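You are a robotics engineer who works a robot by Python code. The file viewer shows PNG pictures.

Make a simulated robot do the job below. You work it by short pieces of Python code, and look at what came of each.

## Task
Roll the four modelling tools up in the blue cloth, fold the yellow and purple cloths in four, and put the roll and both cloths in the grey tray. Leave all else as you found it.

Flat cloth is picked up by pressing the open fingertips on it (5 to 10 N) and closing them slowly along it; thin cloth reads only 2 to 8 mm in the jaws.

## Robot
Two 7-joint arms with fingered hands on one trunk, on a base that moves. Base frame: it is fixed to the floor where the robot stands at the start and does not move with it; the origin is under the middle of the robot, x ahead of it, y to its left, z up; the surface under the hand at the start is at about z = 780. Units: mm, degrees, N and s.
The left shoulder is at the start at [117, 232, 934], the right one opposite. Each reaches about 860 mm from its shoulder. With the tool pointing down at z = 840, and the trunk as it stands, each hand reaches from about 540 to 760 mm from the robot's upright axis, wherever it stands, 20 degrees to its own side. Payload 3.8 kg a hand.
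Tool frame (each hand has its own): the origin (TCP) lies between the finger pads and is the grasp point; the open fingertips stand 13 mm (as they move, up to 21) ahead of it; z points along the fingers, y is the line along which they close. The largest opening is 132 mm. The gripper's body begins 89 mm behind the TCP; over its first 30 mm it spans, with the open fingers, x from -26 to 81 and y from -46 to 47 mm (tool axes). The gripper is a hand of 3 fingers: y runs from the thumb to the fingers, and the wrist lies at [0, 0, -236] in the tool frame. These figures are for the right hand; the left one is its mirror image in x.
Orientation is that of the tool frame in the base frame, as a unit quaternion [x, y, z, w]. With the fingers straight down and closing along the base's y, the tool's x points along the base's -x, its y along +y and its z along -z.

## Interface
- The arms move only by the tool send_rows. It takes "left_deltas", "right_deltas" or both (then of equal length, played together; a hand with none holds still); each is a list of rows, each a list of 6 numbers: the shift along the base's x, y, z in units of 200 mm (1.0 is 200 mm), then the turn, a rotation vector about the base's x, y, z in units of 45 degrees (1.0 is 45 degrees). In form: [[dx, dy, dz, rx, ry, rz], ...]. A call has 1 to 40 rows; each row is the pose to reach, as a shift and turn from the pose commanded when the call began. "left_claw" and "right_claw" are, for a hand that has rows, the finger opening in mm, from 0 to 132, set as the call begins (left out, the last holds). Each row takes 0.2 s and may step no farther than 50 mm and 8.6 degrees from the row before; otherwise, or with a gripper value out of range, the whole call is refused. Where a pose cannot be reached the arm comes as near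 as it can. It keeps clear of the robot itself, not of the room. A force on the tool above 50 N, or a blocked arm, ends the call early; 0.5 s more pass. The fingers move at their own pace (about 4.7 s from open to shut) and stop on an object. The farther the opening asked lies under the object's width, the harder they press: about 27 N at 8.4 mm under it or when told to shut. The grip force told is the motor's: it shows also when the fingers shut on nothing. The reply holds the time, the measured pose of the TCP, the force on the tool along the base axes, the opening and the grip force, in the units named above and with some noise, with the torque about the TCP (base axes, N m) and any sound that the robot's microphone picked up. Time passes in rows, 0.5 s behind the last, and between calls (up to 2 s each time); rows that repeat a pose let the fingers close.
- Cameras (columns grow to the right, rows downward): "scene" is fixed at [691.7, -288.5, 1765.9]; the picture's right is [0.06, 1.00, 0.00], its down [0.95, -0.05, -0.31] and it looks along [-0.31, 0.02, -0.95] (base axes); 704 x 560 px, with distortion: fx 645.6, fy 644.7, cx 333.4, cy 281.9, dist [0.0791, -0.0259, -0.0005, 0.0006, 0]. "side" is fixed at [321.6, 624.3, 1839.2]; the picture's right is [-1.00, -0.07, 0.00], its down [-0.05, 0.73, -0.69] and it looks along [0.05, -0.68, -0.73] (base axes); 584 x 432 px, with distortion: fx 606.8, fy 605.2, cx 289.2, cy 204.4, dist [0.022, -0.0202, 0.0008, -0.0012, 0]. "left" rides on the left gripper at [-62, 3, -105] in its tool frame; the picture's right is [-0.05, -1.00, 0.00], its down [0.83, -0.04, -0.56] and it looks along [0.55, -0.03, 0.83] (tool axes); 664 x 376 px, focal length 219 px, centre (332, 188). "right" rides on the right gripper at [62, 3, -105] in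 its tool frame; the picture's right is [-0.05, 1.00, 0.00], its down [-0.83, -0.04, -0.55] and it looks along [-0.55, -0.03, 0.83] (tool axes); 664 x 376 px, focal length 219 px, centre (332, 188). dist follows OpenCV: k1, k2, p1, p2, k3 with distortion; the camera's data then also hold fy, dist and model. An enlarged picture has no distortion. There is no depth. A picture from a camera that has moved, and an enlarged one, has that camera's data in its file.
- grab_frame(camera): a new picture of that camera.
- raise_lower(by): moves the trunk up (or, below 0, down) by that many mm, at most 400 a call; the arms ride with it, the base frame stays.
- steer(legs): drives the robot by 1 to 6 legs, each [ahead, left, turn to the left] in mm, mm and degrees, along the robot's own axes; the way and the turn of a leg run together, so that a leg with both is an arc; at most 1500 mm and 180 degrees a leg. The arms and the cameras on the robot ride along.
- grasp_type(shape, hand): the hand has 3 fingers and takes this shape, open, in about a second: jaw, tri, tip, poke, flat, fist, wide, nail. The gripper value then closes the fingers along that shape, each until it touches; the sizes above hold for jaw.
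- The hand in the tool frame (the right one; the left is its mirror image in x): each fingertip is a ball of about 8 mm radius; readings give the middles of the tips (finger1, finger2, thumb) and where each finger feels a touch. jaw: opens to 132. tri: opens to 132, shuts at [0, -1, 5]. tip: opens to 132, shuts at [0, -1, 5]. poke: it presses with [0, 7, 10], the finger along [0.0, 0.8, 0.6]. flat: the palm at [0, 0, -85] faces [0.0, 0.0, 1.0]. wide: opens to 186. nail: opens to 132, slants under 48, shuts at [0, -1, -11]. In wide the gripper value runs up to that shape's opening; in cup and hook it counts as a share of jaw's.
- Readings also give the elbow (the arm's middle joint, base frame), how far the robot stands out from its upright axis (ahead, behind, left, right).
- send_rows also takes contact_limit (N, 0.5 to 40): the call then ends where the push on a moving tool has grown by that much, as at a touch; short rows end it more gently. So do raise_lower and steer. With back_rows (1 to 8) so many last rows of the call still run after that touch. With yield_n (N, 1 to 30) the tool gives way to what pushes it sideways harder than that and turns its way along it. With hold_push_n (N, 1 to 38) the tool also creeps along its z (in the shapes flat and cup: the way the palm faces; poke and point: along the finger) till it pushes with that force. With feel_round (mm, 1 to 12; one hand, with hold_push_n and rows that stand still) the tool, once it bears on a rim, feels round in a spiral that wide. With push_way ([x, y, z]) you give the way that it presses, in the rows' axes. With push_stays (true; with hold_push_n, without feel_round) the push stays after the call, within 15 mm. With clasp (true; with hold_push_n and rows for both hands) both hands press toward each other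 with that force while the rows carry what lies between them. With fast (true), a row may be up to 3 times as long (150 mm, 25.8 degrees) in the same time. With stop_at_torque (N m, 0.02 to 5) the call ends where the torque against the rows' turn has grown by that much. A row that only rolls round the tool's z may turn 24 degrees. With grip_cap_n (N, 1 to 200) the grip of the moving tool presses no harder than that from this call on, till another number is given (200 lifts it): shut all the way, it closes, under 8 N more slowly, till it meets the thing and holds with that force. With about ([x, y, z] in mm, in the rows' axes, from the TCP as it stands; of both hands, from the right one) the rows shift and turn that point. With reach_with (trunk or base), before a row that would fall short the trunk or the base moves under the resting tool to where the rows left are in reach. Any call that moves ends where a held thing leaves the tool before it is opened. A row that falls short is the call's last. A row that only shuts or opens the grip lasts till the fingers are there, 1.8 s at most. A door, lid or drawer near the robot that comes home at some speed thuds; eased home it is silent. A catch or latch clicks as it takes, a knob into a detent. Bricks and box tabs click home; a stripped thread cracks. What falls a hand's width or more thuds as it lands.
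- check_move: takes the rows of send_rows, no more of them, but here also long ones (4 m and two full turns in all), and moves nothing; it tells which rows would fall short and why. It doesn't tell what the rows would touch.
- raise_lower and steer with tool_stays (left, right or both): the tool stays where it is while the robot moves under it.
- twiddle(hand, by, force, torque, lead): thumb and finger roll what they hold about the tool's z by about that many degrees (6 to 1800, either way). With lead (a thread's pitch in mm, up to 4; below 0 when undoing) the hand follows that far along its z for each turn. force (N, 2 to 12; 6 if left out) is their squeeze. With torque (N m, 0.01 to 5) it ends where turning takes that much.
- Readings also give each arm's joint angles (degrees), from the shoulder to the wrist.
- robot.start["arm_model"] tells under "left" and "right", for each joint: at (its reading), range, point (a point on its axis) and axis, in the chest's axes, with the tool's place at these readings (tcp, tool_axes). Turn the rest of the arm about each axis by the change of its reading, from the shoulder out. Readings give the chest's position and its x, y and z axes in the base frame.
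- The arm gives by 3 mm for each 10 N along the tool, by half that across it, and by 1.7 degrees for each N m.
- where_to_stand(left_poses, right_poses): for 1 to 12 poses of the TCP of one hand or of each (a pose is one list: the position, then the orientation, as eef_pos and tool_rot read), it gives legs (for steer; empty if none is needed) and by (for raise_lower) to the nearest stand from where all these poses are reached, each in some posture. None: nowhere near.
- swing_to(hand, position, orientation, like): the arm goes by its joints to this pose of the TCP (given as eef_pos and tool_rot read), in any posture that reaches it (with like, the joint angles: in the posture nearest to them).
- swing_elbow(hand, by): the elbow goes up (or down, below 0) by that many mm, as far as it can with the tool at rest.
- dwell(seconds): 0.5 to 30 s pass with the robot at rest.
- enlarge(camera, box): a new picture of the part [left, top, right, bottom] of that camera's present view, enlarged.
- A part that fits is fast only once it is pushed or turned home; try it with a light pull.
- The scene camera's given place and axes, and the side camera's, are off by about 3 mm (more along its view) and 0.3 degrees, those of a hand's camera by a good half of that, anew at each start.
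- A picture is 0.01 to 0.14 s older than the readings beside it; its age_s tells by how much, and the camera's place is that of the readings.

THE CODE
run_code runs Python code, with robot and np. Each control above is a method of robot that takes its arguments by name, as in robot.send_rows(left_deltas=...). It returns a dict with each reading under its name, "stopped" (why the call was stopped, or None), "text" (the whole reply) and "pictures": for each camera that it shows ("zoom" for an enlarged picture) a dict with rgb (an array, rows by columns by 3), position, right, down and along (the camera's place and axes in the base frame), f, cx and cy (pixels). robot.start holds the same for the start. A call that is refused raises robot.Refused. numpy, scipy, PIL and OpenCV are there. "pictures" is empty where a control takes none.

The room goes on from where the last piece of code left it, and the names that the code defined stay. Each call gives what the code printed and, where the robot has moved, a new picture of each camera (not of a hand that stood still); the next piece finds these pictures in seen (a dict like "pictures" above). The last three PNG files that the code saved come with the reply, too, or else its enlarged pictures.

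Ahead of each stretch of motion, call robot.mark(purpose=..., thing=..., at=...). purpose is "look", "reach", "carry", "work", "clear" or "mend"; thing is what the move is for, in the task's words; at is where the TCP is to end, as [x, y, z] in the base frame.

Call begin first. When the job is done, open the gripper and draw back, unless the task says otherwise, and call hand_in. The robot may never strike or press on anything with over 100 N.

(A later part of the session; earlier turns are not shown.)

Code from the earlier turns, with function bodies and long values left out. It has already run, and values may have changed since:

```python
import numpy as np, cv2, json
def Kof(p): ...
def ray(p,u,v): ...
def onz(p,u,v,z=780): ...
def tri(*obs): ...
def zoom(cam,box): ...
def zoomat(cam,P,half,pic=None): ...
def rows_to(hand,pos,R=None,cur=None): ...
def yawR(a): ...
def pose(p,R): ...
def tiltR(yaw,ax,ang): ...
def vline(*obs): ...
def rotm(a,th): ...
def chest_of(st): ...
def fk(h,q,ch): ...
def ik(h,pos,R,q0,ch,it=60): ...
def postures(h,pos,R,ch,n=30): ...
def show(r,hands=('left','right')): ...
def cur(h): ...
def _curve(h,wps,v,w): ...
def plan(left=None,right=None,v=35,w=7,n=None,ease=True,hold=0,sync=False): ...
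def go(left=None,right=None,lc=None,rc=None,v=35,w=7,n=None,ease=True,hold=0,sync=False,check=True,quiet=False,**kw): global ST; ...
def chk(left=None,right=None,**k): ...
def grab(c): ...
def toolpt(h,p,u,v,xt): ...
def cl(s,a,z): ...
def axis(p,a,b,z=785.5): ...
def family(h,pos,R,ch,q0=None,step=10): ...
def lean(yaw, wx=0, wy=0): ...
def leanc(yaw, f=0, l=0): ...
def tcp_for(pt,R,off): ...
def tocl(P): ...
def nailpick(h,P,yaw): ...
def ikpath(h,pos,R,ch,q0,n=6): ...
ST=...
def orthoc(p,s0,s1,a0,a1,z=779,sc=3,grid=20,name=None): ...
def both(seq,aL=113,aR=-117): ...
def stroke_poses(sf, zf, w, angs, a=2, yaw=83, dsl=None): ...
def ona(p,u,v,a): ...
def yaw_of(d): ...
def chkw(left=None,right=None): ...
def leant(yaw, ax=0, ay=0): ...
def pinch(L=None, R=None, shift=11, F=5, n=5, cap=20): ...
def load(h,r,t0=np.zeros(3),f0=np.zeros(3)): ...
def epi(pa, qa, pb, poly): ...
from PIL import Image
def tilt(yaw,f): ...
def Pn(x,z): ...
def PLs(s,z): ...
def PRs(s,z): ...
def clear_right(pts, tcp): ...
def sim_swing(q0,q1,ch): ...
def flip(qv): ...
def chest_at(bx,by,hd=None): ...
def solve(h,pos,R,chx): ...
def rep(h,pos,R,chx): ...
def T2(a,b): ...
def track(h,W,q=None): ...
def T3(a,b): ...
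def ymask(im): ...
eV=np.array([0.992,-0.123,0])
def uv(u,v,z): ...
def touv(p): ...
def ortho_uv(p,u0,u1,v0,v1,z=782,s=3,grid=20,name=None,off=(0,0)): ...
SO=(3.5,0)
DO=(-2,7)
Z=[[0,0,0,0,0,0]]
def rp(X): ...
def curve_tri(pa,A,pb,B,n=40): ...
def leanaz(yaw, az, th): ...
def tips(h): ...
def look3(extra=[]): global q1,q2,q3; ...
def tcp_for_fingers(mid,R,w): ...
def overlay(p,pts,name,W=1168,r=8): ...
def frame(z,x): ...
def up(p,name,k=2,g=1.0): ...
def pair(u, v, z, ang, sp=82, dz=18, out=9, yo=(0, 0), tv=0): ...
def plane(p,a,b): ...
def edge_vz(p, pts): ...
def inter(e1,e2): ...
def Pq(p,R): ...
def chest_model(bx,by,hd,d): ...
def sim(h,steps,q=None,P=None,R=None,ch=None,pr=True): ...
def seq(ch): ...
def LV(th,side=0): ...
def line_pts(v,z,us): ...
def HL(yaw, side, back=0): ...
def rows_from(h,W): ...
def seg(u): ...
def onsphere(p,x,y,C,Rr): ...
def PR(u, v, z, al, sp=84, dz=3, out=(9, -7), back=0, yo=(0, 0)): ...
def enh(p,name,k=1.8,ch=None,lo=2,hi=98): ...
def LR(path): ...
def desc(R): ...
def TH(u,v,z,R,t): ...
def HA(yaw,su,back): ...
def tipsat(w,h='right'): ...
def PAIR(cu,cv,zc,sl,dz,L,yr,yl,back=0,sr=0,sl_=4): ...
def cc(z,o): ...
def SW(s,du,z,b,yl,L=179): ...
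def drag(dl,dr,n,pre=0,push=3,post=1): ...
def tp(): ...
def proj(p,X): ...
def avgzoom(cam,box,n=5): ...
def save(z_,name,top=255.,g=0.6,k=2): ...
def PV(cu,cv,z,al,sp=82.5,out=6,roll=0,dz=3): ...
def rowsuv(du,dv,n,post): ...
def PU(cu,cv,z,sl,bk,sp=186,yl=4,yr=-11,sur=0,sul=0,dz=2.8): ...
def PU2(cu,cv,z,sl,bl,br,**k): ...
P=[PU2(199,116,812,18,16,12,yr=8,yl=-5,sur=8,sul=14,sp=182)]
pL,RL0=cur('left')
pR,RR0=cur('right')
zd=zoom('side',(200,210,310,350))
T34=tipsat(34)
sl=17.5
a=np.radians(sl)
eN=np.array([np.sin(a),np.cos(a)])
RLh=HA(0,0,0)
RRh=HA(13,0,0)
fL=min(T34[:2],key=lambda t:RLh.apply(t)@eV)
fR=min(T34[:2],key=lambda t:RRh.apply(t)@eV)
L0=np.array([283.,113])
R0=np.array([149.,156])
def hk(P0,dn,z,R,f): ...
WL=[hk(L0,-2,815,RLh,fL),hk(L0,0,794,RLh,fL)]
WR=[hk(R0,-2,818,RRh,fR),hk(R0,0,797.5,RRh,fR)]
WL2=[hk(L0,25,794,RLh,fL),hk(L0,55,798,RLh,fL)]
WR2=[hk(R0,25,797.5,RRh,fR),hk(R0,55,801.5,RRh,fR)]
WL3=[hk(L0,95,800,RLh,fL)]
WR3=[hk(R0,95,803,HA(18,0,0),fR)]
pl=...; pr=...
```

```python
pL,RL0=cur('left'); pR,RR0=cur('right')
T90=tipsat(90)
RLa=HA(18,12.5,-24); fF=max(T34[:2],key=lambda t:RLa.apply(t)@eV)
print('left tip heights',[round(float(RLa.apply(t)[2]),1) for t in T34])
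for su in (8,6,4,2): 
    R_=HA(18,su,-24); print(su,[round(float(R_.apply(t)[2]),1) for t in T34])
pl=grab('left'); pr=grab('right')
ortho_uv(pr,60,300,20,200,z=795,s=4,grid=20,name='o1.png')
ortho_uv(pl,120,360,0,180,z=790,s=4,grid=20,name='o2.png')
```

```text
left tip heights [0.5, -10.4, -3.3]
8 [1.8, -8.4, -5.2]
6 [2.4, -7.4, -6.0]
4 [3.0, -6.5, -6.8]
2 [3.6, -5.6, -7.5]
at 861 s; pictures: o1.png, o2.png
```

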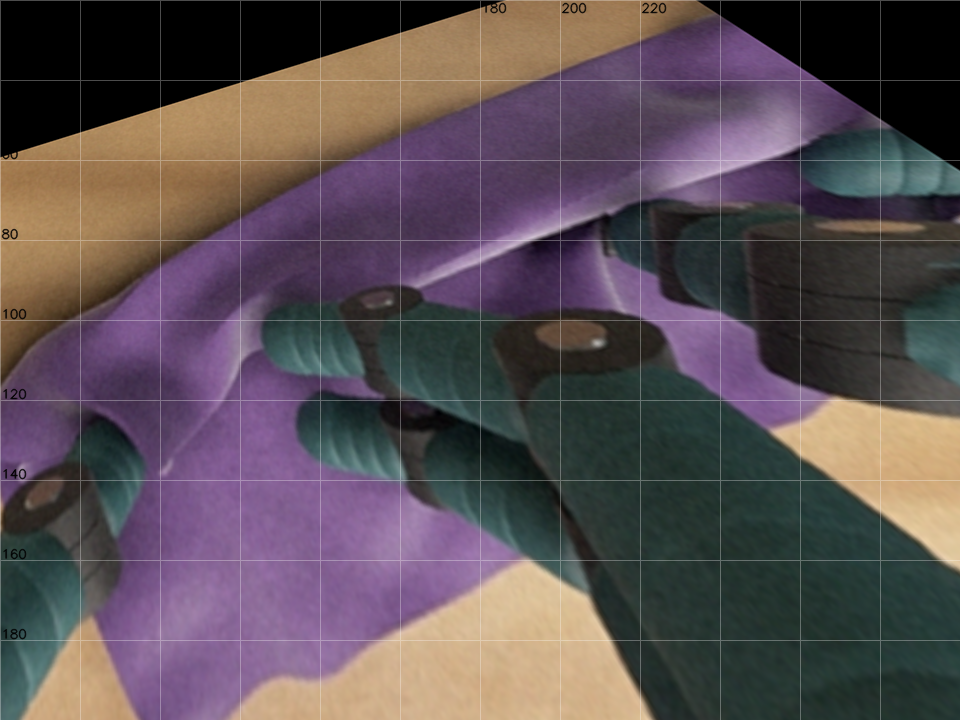

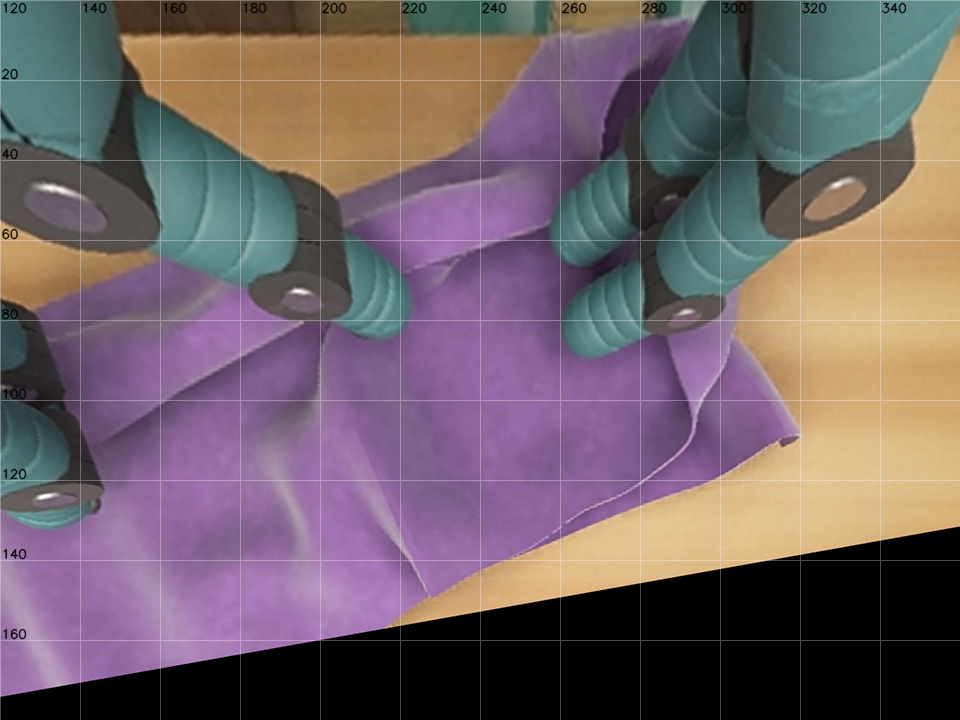

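```python
RLa=HA(14,3.4,-18); fF=max(T34[:2],key=lambda t:RLa.apply(t)@eV); print([round(float(RLa.apply(t)[2]),1) for t in T34])
WL=[(pL+[0,0,22]+np.r_[eV[:2]*8,0],RL0),TH(245,124,818,RLa,fF),TH(243,125,789,RLa,fF)]
track('left',WL)
if chkw(WL,None):
    robot.mark(purpose='mend',thing='purple cloth',at=[float(x) for x in WL[-1][0]])
    r=go(WL,None,v=20,quiet=True)
    r=robot.send_rows(left_deltas=Z*3,hold_push_n=4,push_way=[0,0,-1]); ST.update(r); show(r,['left']); tp()
    r=drag((14,48),None,6,pre=0,push=4,post=0)
    ps=grab('scene'); pl=grab('left'); pr=grab('right')
    up(pl,'l.png',2,0.8); up(pr,'r.png',2,0.7)
    ortho_uv(ps,20,400,-20,260,z=785,s=3,grid=20,name='o1.png',off=SO)
```

```text
[0.4, -7.0, -5.5]
l [392. -73. 825.] err 0.1 [129, 36, -75, 119, -81, 88, 32] elb [ 524.  195. 1067.] 
l [ 429. -104.  825.] err 0.0 [122, 36, -72, 98, -68, 88, 25] elb [ 529.  199. 1032.] 
l [ 429. -106.  796.] err 0.1 [120, 35, -74, 98, -71, 86, 24] elb [ 529.  197. 1016.] 
every row is in reach
t 863.7 stopped None
left pos [429.1, -105.0, 794.5] z [-0.31 -0.02 -0.95] y [-0.24  0.97  0.06] w 34.6 gf 0.1 F [-0.9, 0.6, 5.0] elb [529.8, 197.1, 1012.9] q [120, 35, -74, 98, -72, 87, 24]
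left [[243.1, 125.2, 788.0], [234.6, 103.0, 794.6], [191.3, 132.1, 788.5]]
right [[132.9, 103.5, 801.5], [141.4, 124.8, 801.6], [88.8, 132.7, 803.0]]
t 865.3 stopped None
left pos [478.0, -97.5, 795.0] z [-0.31 -0.02 -0.95] y [-0.24  0.97  0.06] w 33.8 gf 0.1 F [-2.4, -0.6, 5.3] elb [531.0, 204.8, 1012.0] q [119, 36, -74, 90, -71, 90, 16]
at 865 s; pictures: scene, left, side, l.png, r.png, o1.png
```

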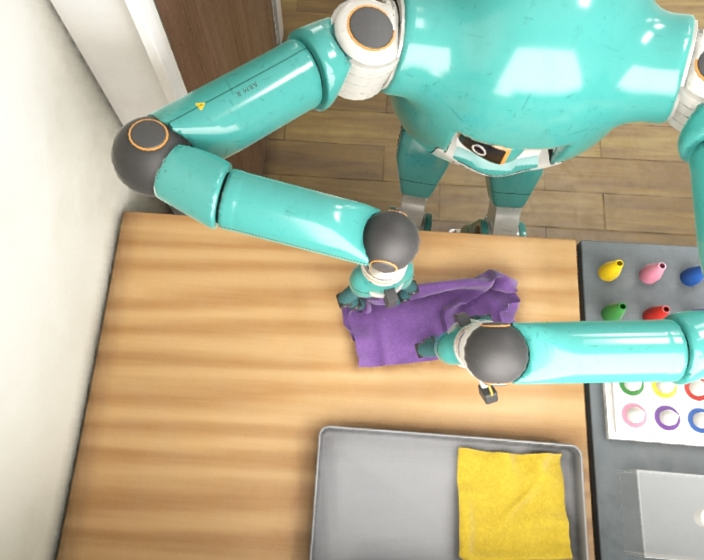

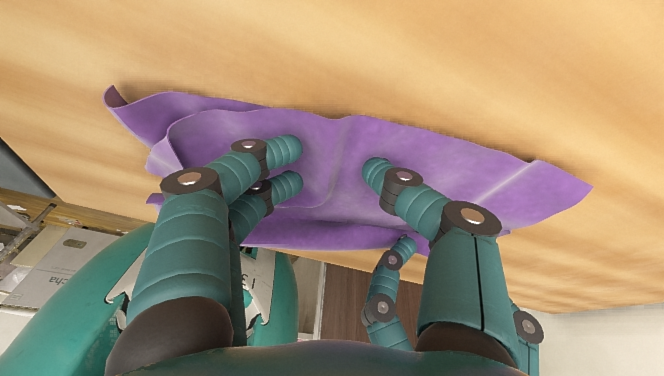

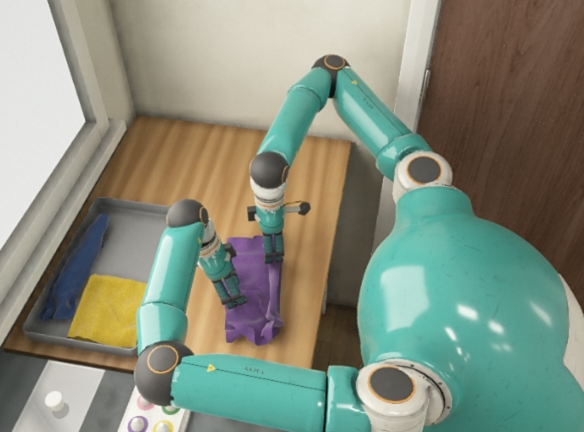

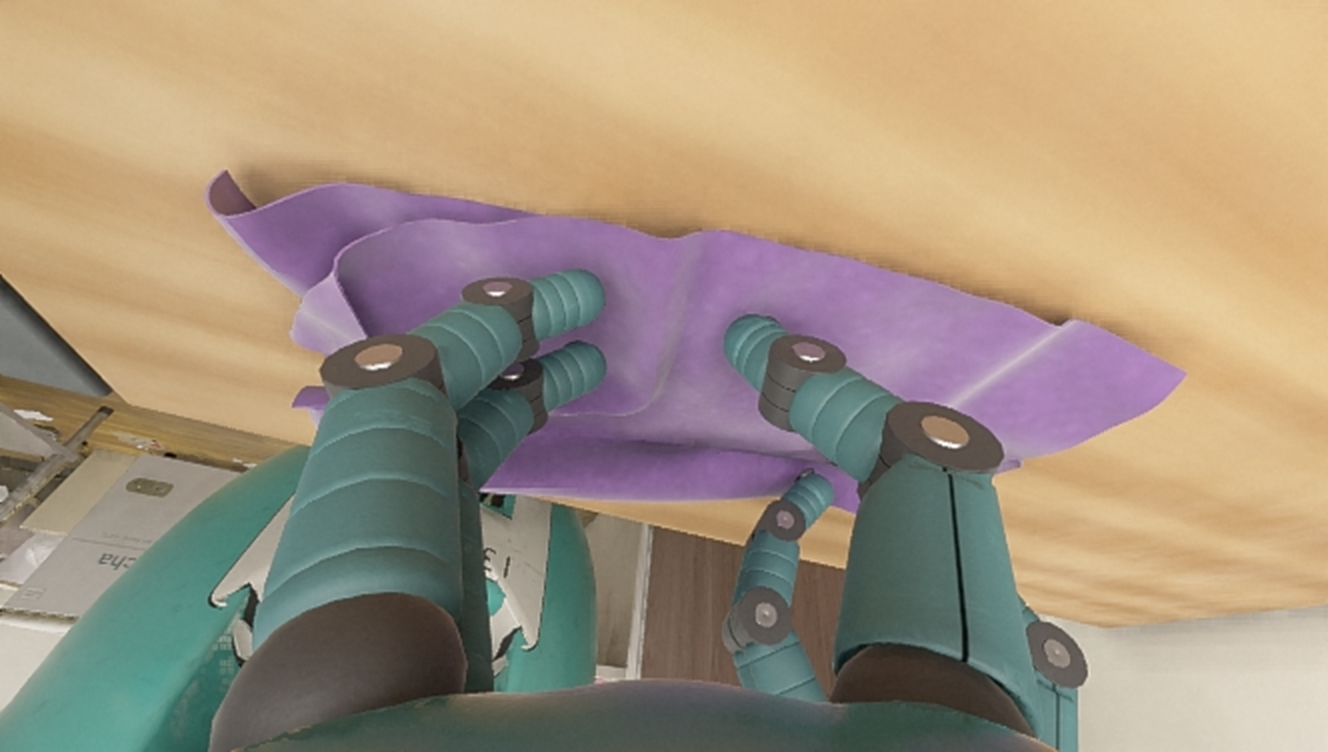

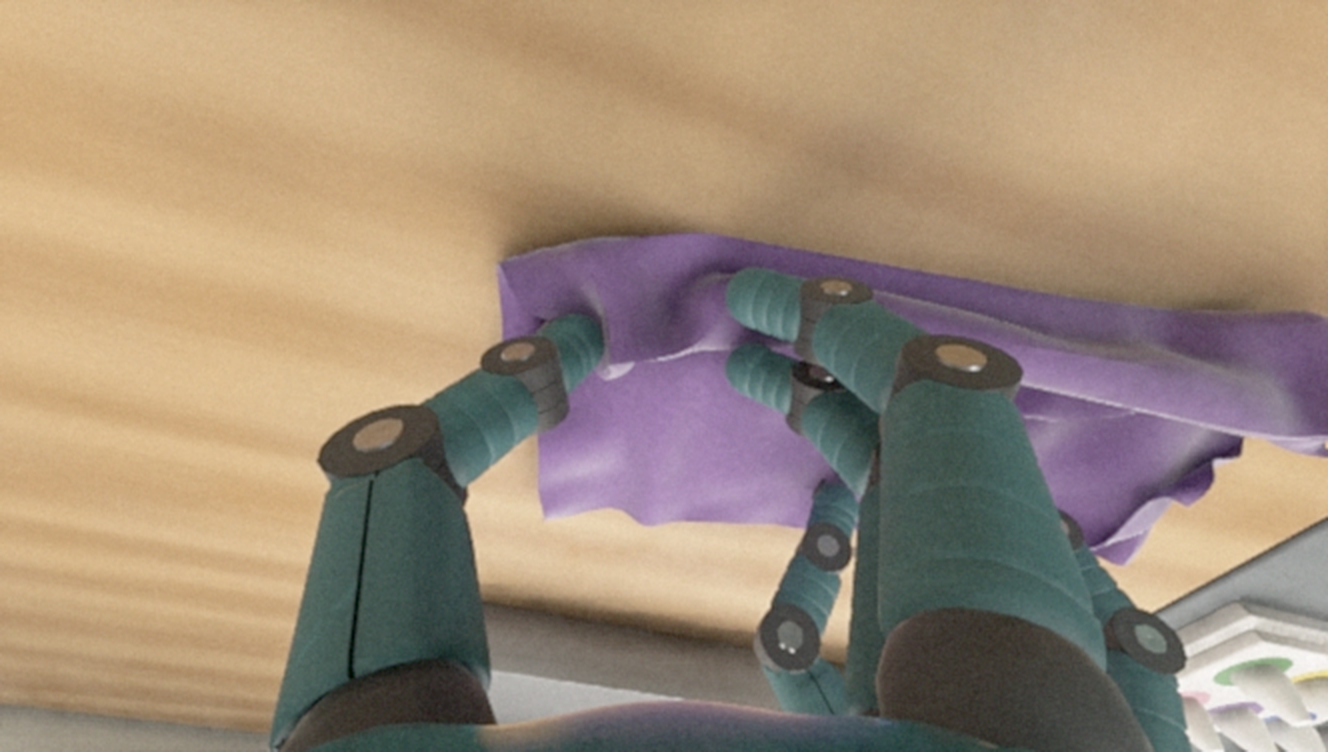

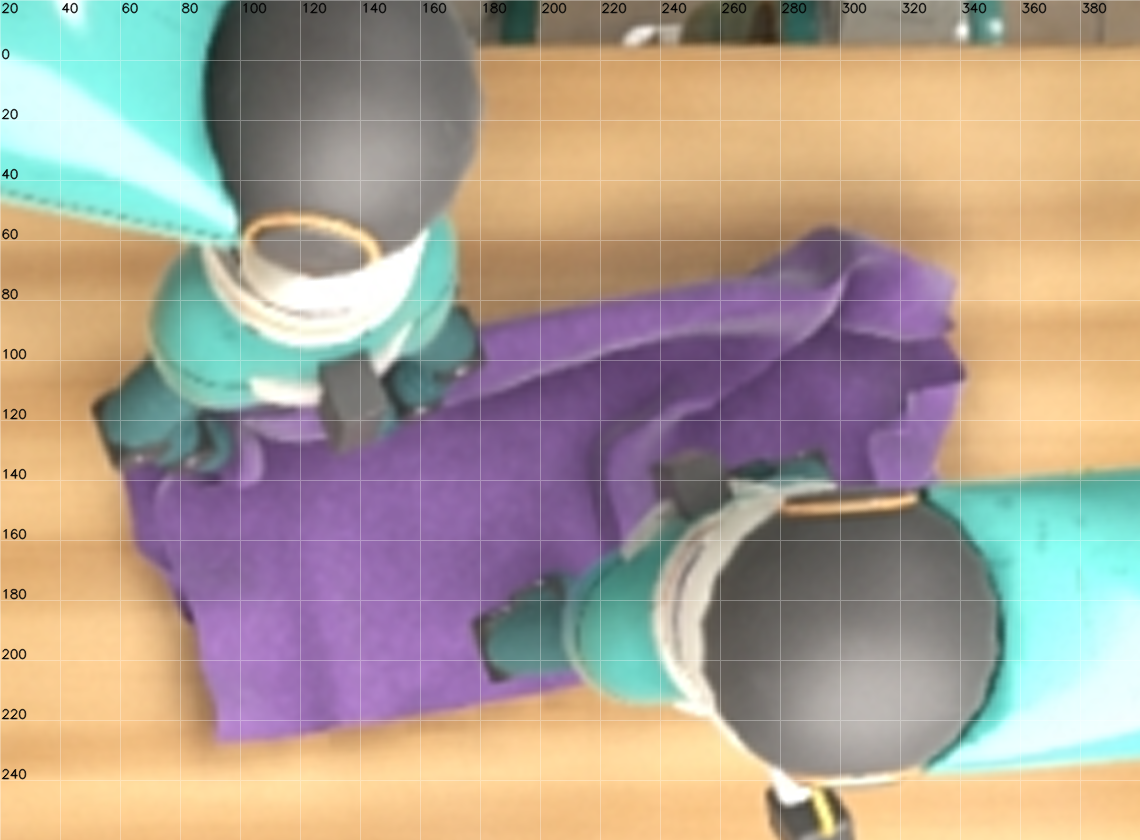

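```python
pL,RL0=cur('left'); pR,RR0=cur('right')
uL=touv(pL); uR=touv(pR)
WL=[(uv(uL[0]+3,uL[1]+26,pL[2]),HA(19,4.9,-17.6))]
WR=[(uv(uR[0]-6,uR[1]-20,pR[2]-1),HA(16,0,-2)),(uv(uR[0]-12,uR[1]-42,pR[2]-2),HA(18,2,-5))]
WL=[(0.5*(pL+WL[0][0]),HA(16.5,4.2,-17.8)),WL[0]]
track('right',WR)
r=go(WL,WR,sync=True,v=8,w=3); tp()
ps=grab('scene'); pl=grab('left'); pr=grab('right')
up(pr,'r.png',2,0.7)
ortho_uv(ps,20,400,0,280,z=785,s=3,grid=20,name='o1.png',off=SO)
zd=zoom('side',(200,210,310,350)); up(zd,'zd.png',2,0.8)
```

```text
r [ 394. -210.  806.] err 0.0 [118, 79, -76, 137, -79, 85, 147] elb [ 291. -488. 1068.] clr 105
r [ 372. -214.  805.] err 0.0 [119, 79, -76, 139, -77, 86, 147] elb [ 291. -488. 1069.] clr 105
t 867.1 stopped None
left pos [504.1, -97.8, 795.1] z [-0.31 -0.04 -0.95] y [-0.31  0.95  0.06] w 34.2 gf 0.0 F [-2.3, -0.1, 5.0] elb [530.9, 207.9, 1012.9] q [119, 36, -74, 86, -71, 90, 16]
right pos [372.0, -213.5, 805.1] z [-0.09 -0.02 -1.  ] y [-0.3   0.95  0.01] w 34.2 gf 0.1 F [-0.6, 0.4, -0.4] elb [290.0, -488.0, 1072.1] q [119, 79, -78, 139, -77, 85, 147]
  >> ["left joints allow a turn about the tool's z of: [190.0, -200.0]", "right joints allow a turn about the tool's z of: [20.0, -320.0]", 'stops so far: 2']
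left [[260.5, 194.9, 787.0], [249.2, 175.1, 795.2], [208.4, 207.6, 789.1]]
right [[119.4, 59.8, 801.0], [129.5, 80.3, 799.1], [77.7, 92.3, 800.7]]
at 867 s; pictures: scene, right, left, side, r.png, o1.png, zd.png
```

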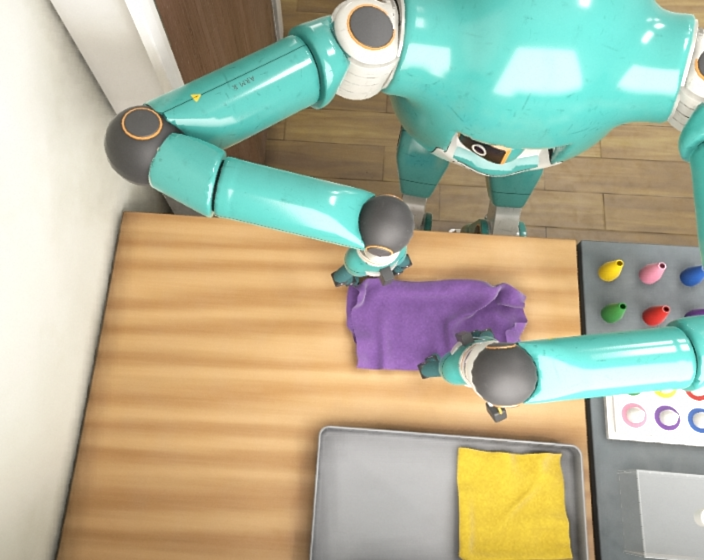

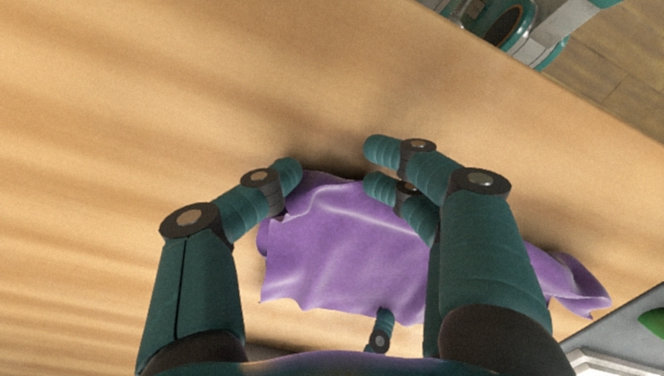

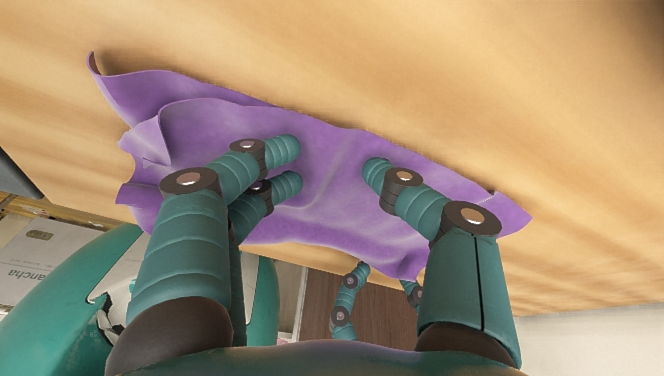

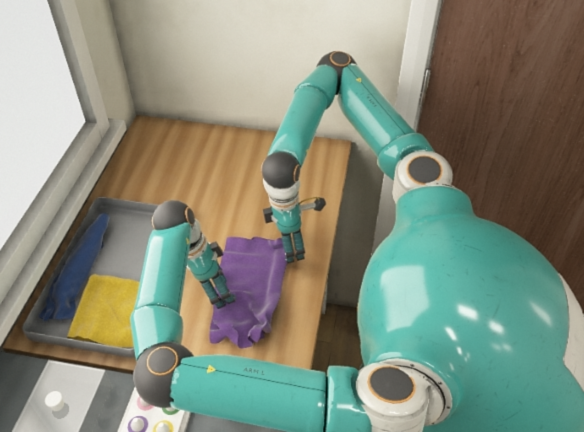

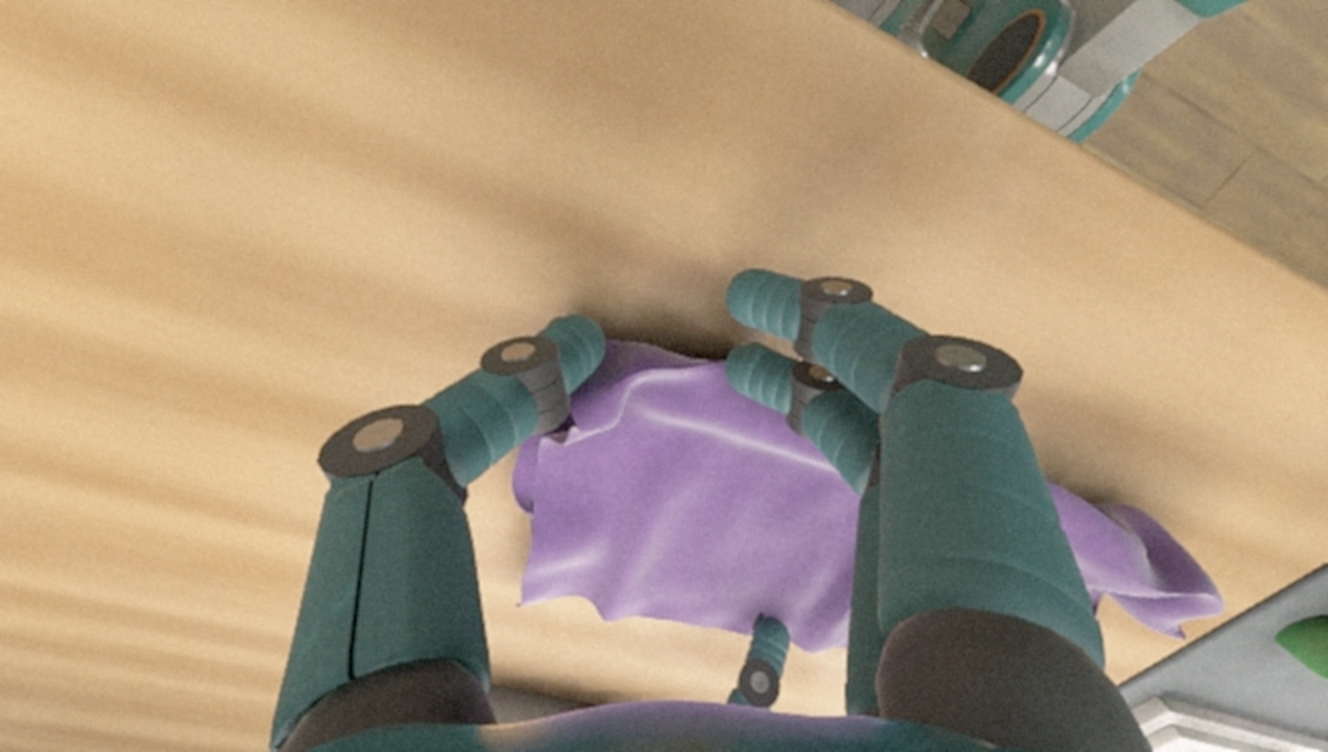

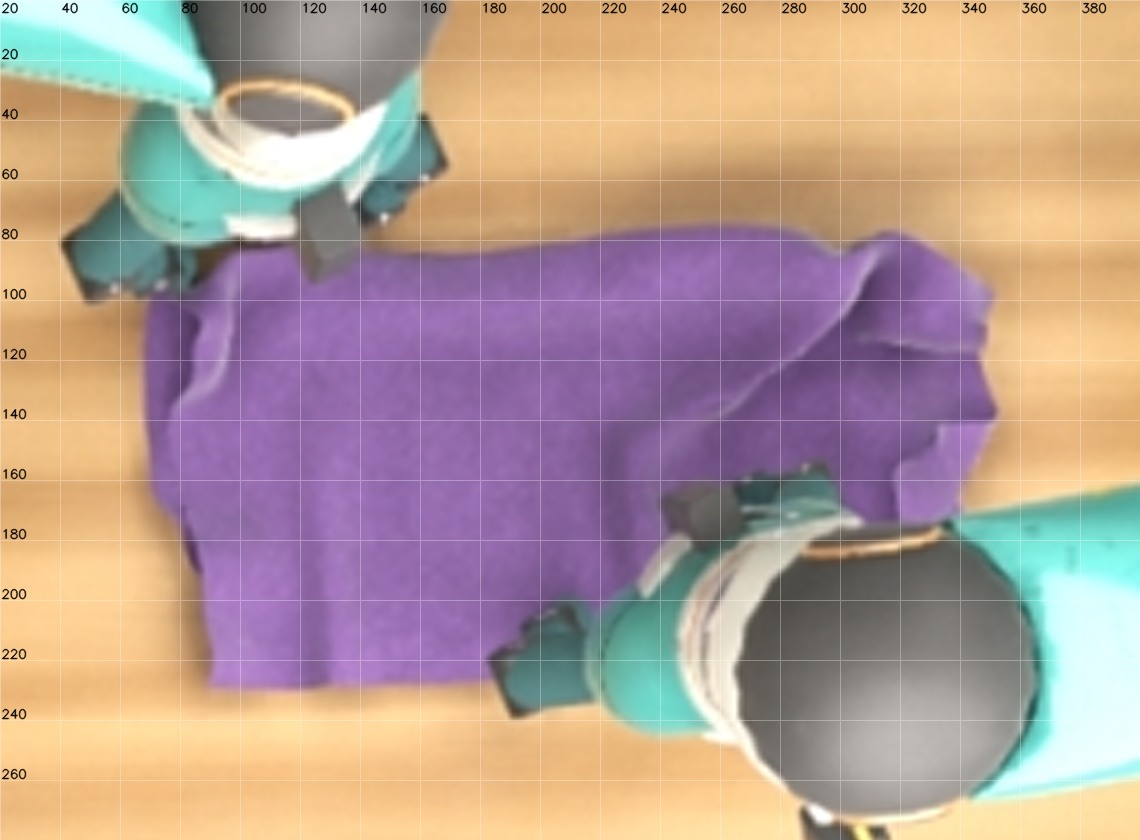

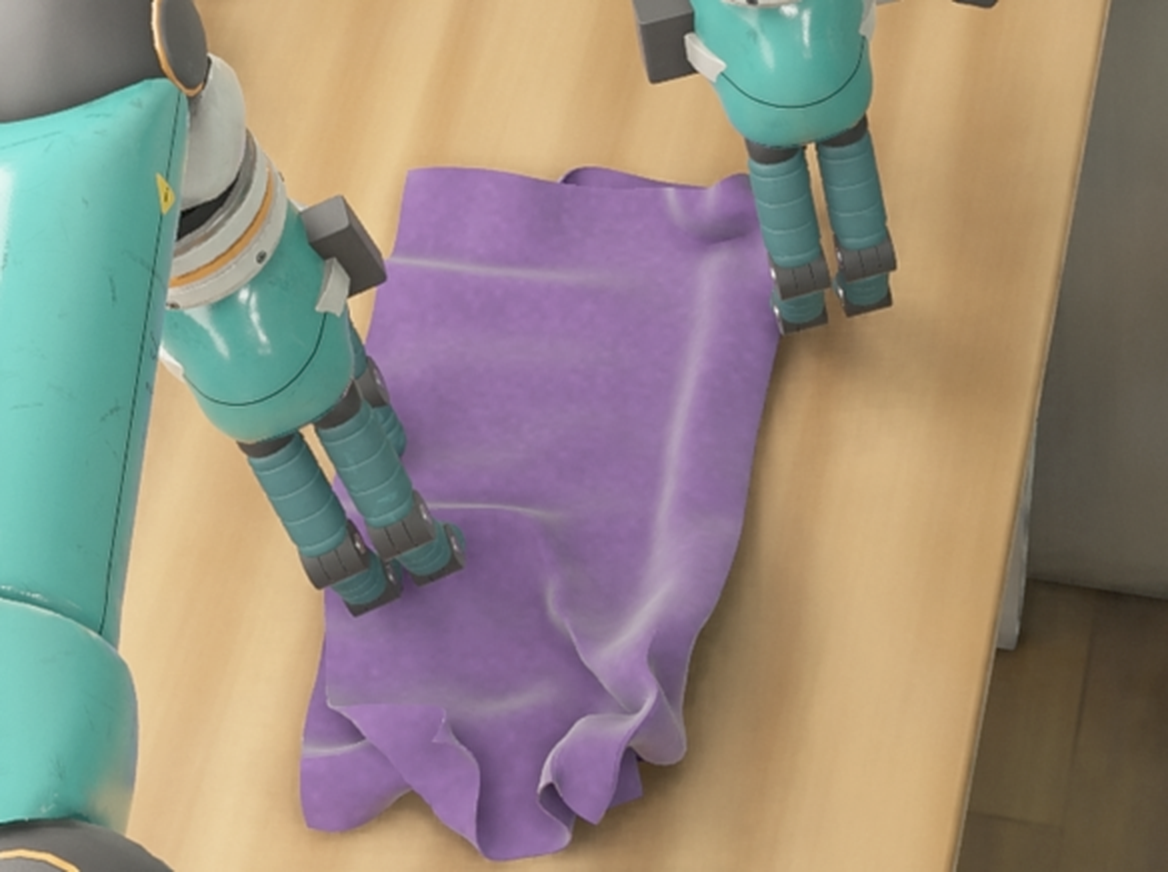

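```python
pL,RL0=cur('left'); pR,RR0=cur('right')
RRa=HA(18,0,0)
WR=[(pR+[0,0,18],RR0),(uv(140,115,822),HA(18,0,-2)),(uv(158,135,806),RRa),(uv(160,137,797),RRa)]
WL=[(pL+[0,0,22],RL0),(uv(255,185,835),HA(20,8,-10)),(uv(275,172,848),HA(0,12,-4)),(uv(285,165,850),HA(-12,14,0))]
if chkw(WL,WR):
    robot.mark(purpose='mend',thing='purple cloth',at=[float(x) for x in WL[-1][0]])
    r=go(WL,WR,sync=True,v=20,quiet=True)
    r=robot.send_rows(right_deltas=Z*3,hold_push_n=6,push_way=[0,0,-1]); ST.update(r); show(r); tp()
    ps=grab('scene'); pl=grab('left')
    zl=zoom('left',(170,50,430,260)); up(zl,'zl.png',2,0.8)
    zd=zoom('side',(205,290,285,360)); up(zd,'zd.png',2,0.8)
    ortho_uv(pl,240,400,60,240,z=785,s=6,grid=10,name='o2.png')
```

```text
every row is in reach
t 870.3 stopped None
left pos [478.6, -41.2, 847.4] z [-0.03 -0.24 -0.97] y [ 0.2   0.95 -0.24] w 33.8 gf 0.1 F [-0.5, -0.4, -0.8] elb [522.8, 309.1, 1040.0] q [118, 55, -65, 120, -82, 82, 1]
right pos [434.8, -161.8, 794.7] z [-0.  0. -1.] y [-0.31  0.95  0.  ] w 34.6 gf 0.1 F [-1.4, 0.3, 5.7] elb [346.1, -447.2, 1055.9] q [119, 67, -78, 129, -84, 84, 150]
left [[307.0, 180.2, 837.0], [309.2, 155.5, 836.0], [259.0, 163.4, 849.0]]
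right [[177.3, 116.1, 789.7], [188.7, 136.6, 789.6], [136.9, 148.7, 790.5]]
at 870 s; pictures: scene, right, left, side, zl.png, zd.png, o2.png
```

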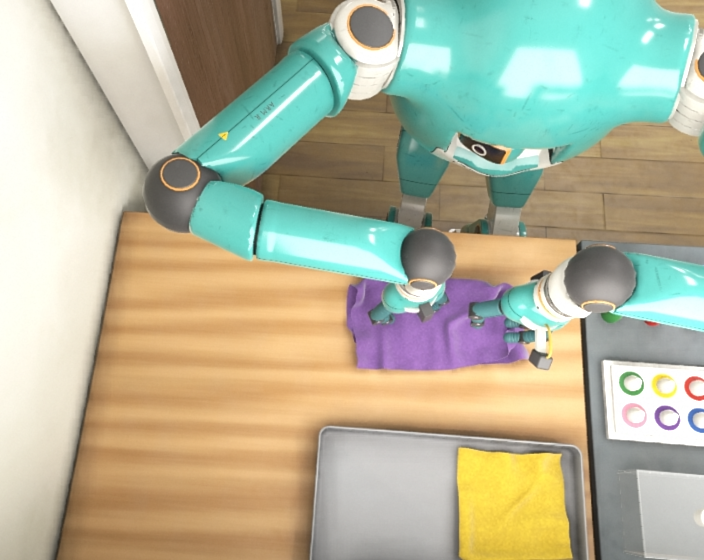

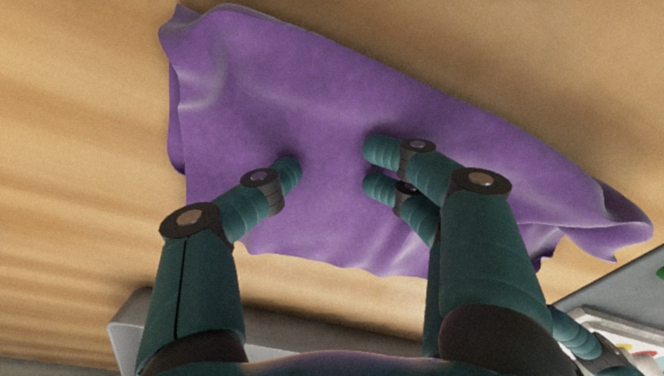

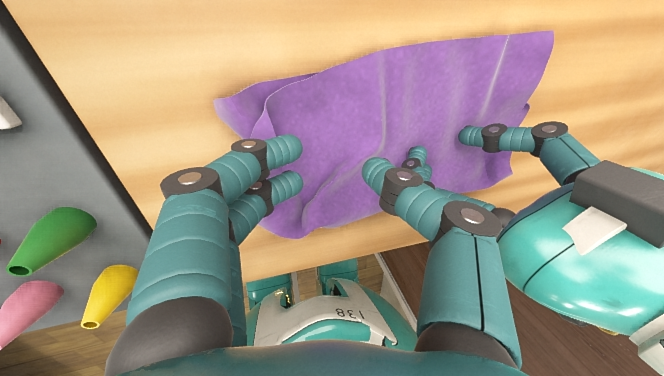

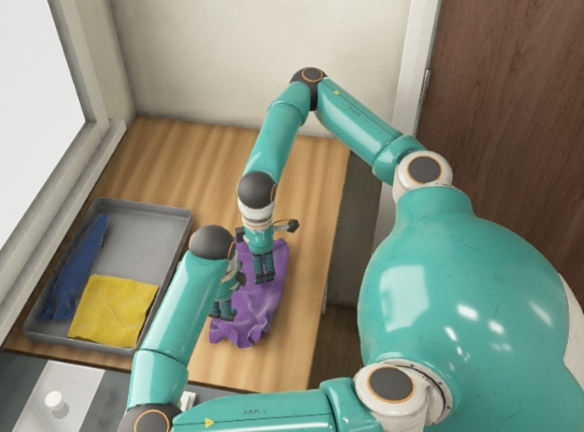

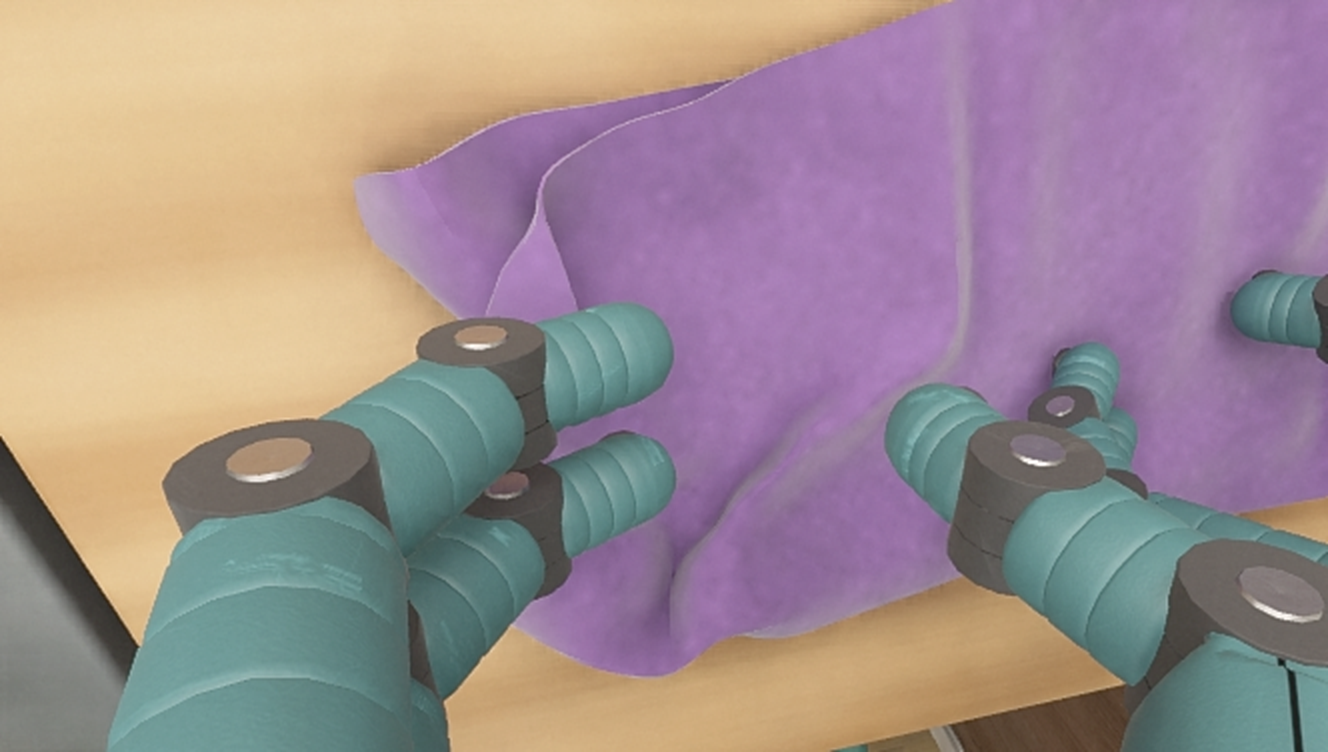

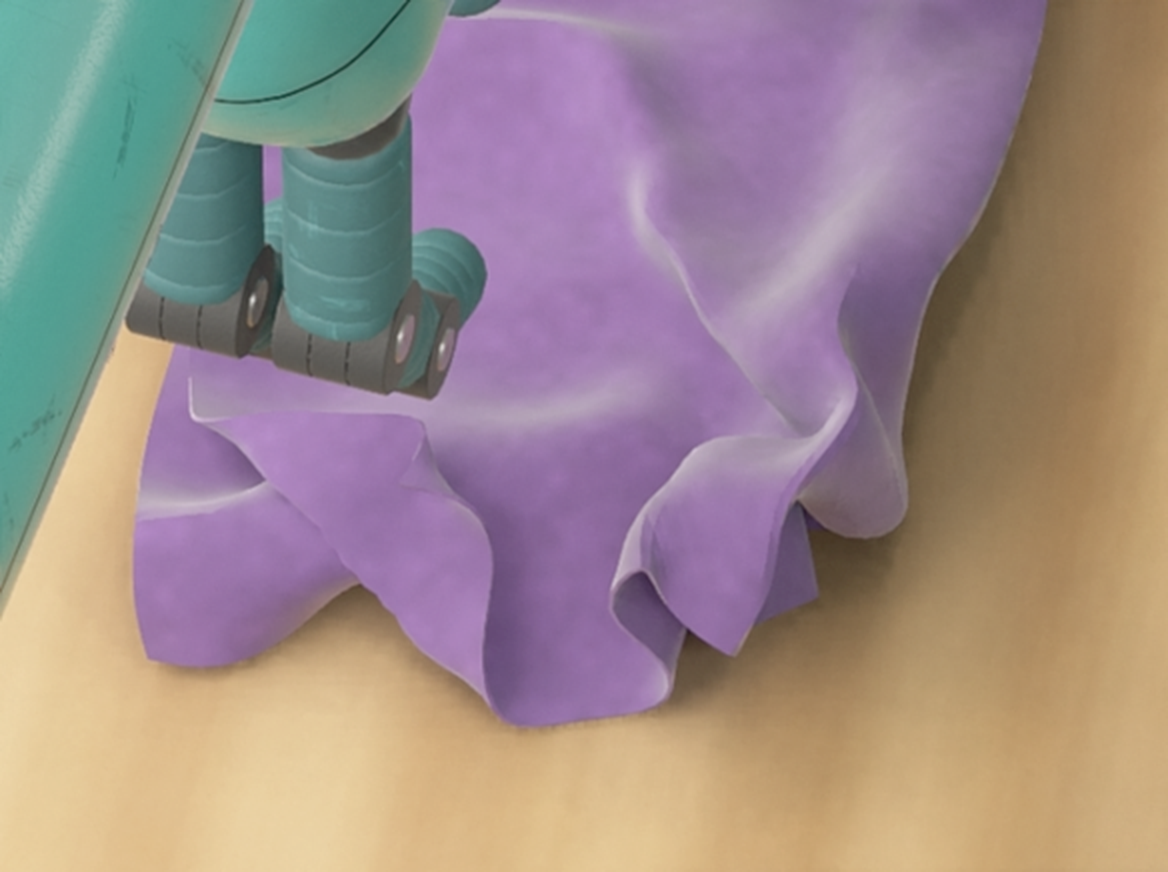

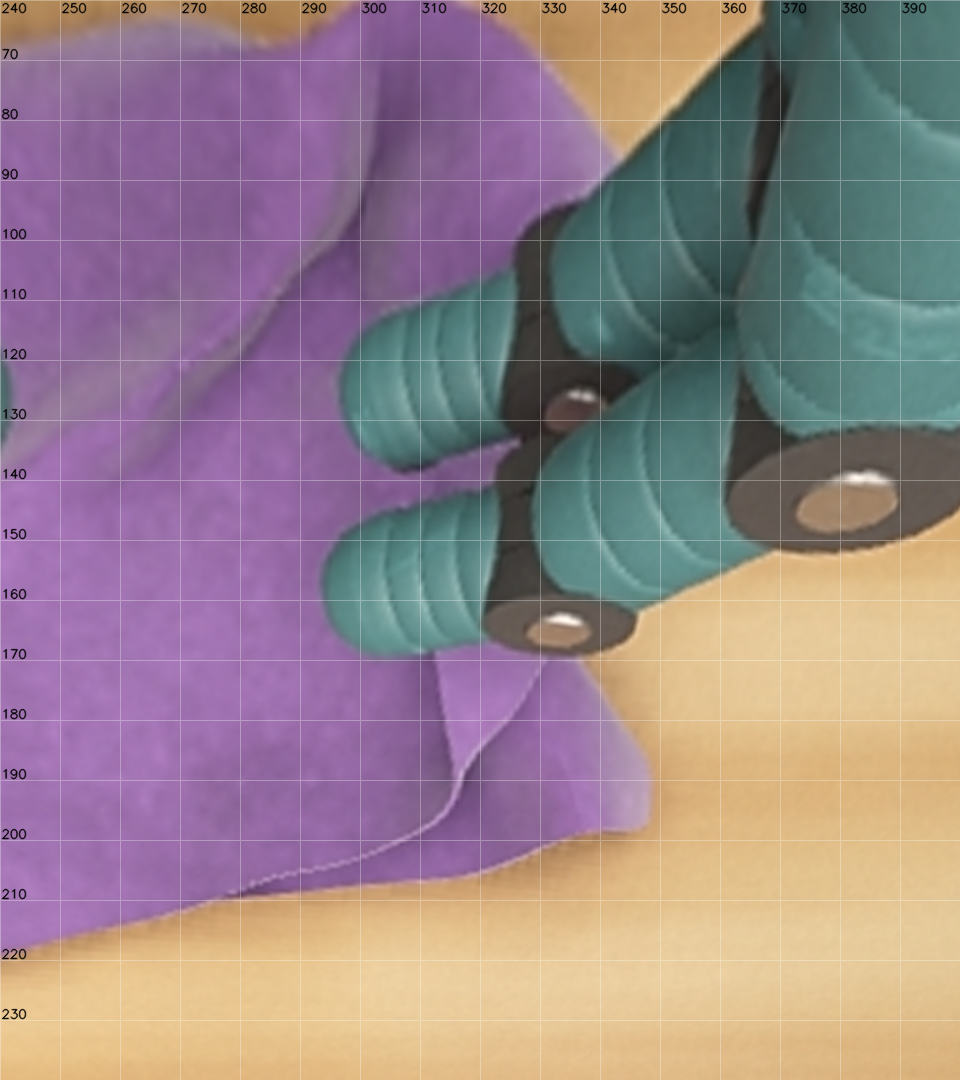

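```python
zd2=cc(zd,DO); CS=np.array(ps['position'])+[SO[0],SO[1],0]
def tri_o(uo,vo,z0,obs):
    X=uv(uo,vo,z0); d1=(X-CS)/np.linalg.norm(X-CS); o2,d2=ray(*obs)
    A=np.zeros((3,3));b=np.zeros(3)
    for o,d_ in((CS,d1),(o2,d2)):
        M=np.eye(3)-np.outer(d_,d_);A+=M;b+=M@o
    Y=np.linalg.solve(A,b); return touv(Y).round(0).tolist(),round(Y[2]),round(float(np.linalg.norm(np.cross(Y-CS,d1))),1)
for nm,(uo,vo),(x,y) in [('flap tip',(319,158),(420,420)),('flap edge',(333,141),(488,530)),('H2',(352,138),(510,725)),('fold corner',(351,98),(738,655)),('ridge top',(314,78),(852,400)),('curl top',(345,116),(635,570)),('curl inner',(308,113),(700,445)),('ridge low',(262,137),(640,190))]:
    print(nm,tri_o(uo,vo,785,(zd2,x/2,y/2)))
print('H1',rp(tri((zd2,195/2,418/2),(zl,541/2,195/2))),'T corner',rp(tri((zd2,150/2,660/2),(zl,357/2,180/2))))
for nm,(x,y) in dict(Tpiece=(817,597),loop=(880,535),Bedge=(660,705),Tedge=(357,582)).items(): print(nm,[(z,touv(onz(zd2,x/2,y/2,z)).round(0).tolist()) for z in(781,790,800)])
```

```text
flap tip ([314.0, 161.0], 801, 1.0)
flap edge ([329.0, 145.0], 798, 0.4)
H2 ([353.0, 137.0], 781, 0.0)
fold corner ([346.0, 102.0], 800, 1.1)
ridge top ([306.0, 90.0], 817, 1.2)
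curl top ([338.0, 121.0], 806, 1.8)
curl inner ([306.0, 116.0], 794, 0.4)
ridge low ([260.0, 138.0], 792, 0.8)
H1 ([316.0, 195.0], np.float64(795.1), [1.9, 1.9]) T corner ([349.0, 196.0], np.float64(775.7), [0.8, 0.8])
Tpiece [(781, [322.0, 94.0]), (790, [327.0, 93.0]), (800, [333.0, 91.0])]
loop [(781, [309.0, 87.0]), (790, [314.0, 85.0]), (800, [320.0, 84.0])]
Bedge [(781, [345.0, 114.0]), (790, [350.0, 113.0]), (800, [356.0, 111.0])]
Tedge [(781, [333.0, 167.0]), (790, [338.0, 165.0]), (800, [344.0, 162.0])]
at 870 s; pictures: none, as the robot has not moved
```

```python
print(SO,DO)
tp()
ps=grab('scene'); pd=grab('side'); pl=grab('left'); pr=grab('right')
Image.fromarray(ps['rgb']).resize((1408,1120),Image.LANCZOS).save('a.png')
Image.fromarray(pd['rgb']).resize((1168,864),Image.LANCZOS).save('b.png')
Image.fromarray(pl['rgb']).resize((1328,752),Image.LANCZOS).save('c.png')
```

```text
(3.5, 0) (-2, 7)
left [[307.0, 180.2, 837.0], [309.2, 155.5, 836.0], [259.0, 163.4, 849.0]]
right [[177.3, 116.1, 789.7], [188.7, 136.6, 789.6], [136.9, 148.7, 790.5]]
at 870 s; pictures: a.png, b.png, c.png
```

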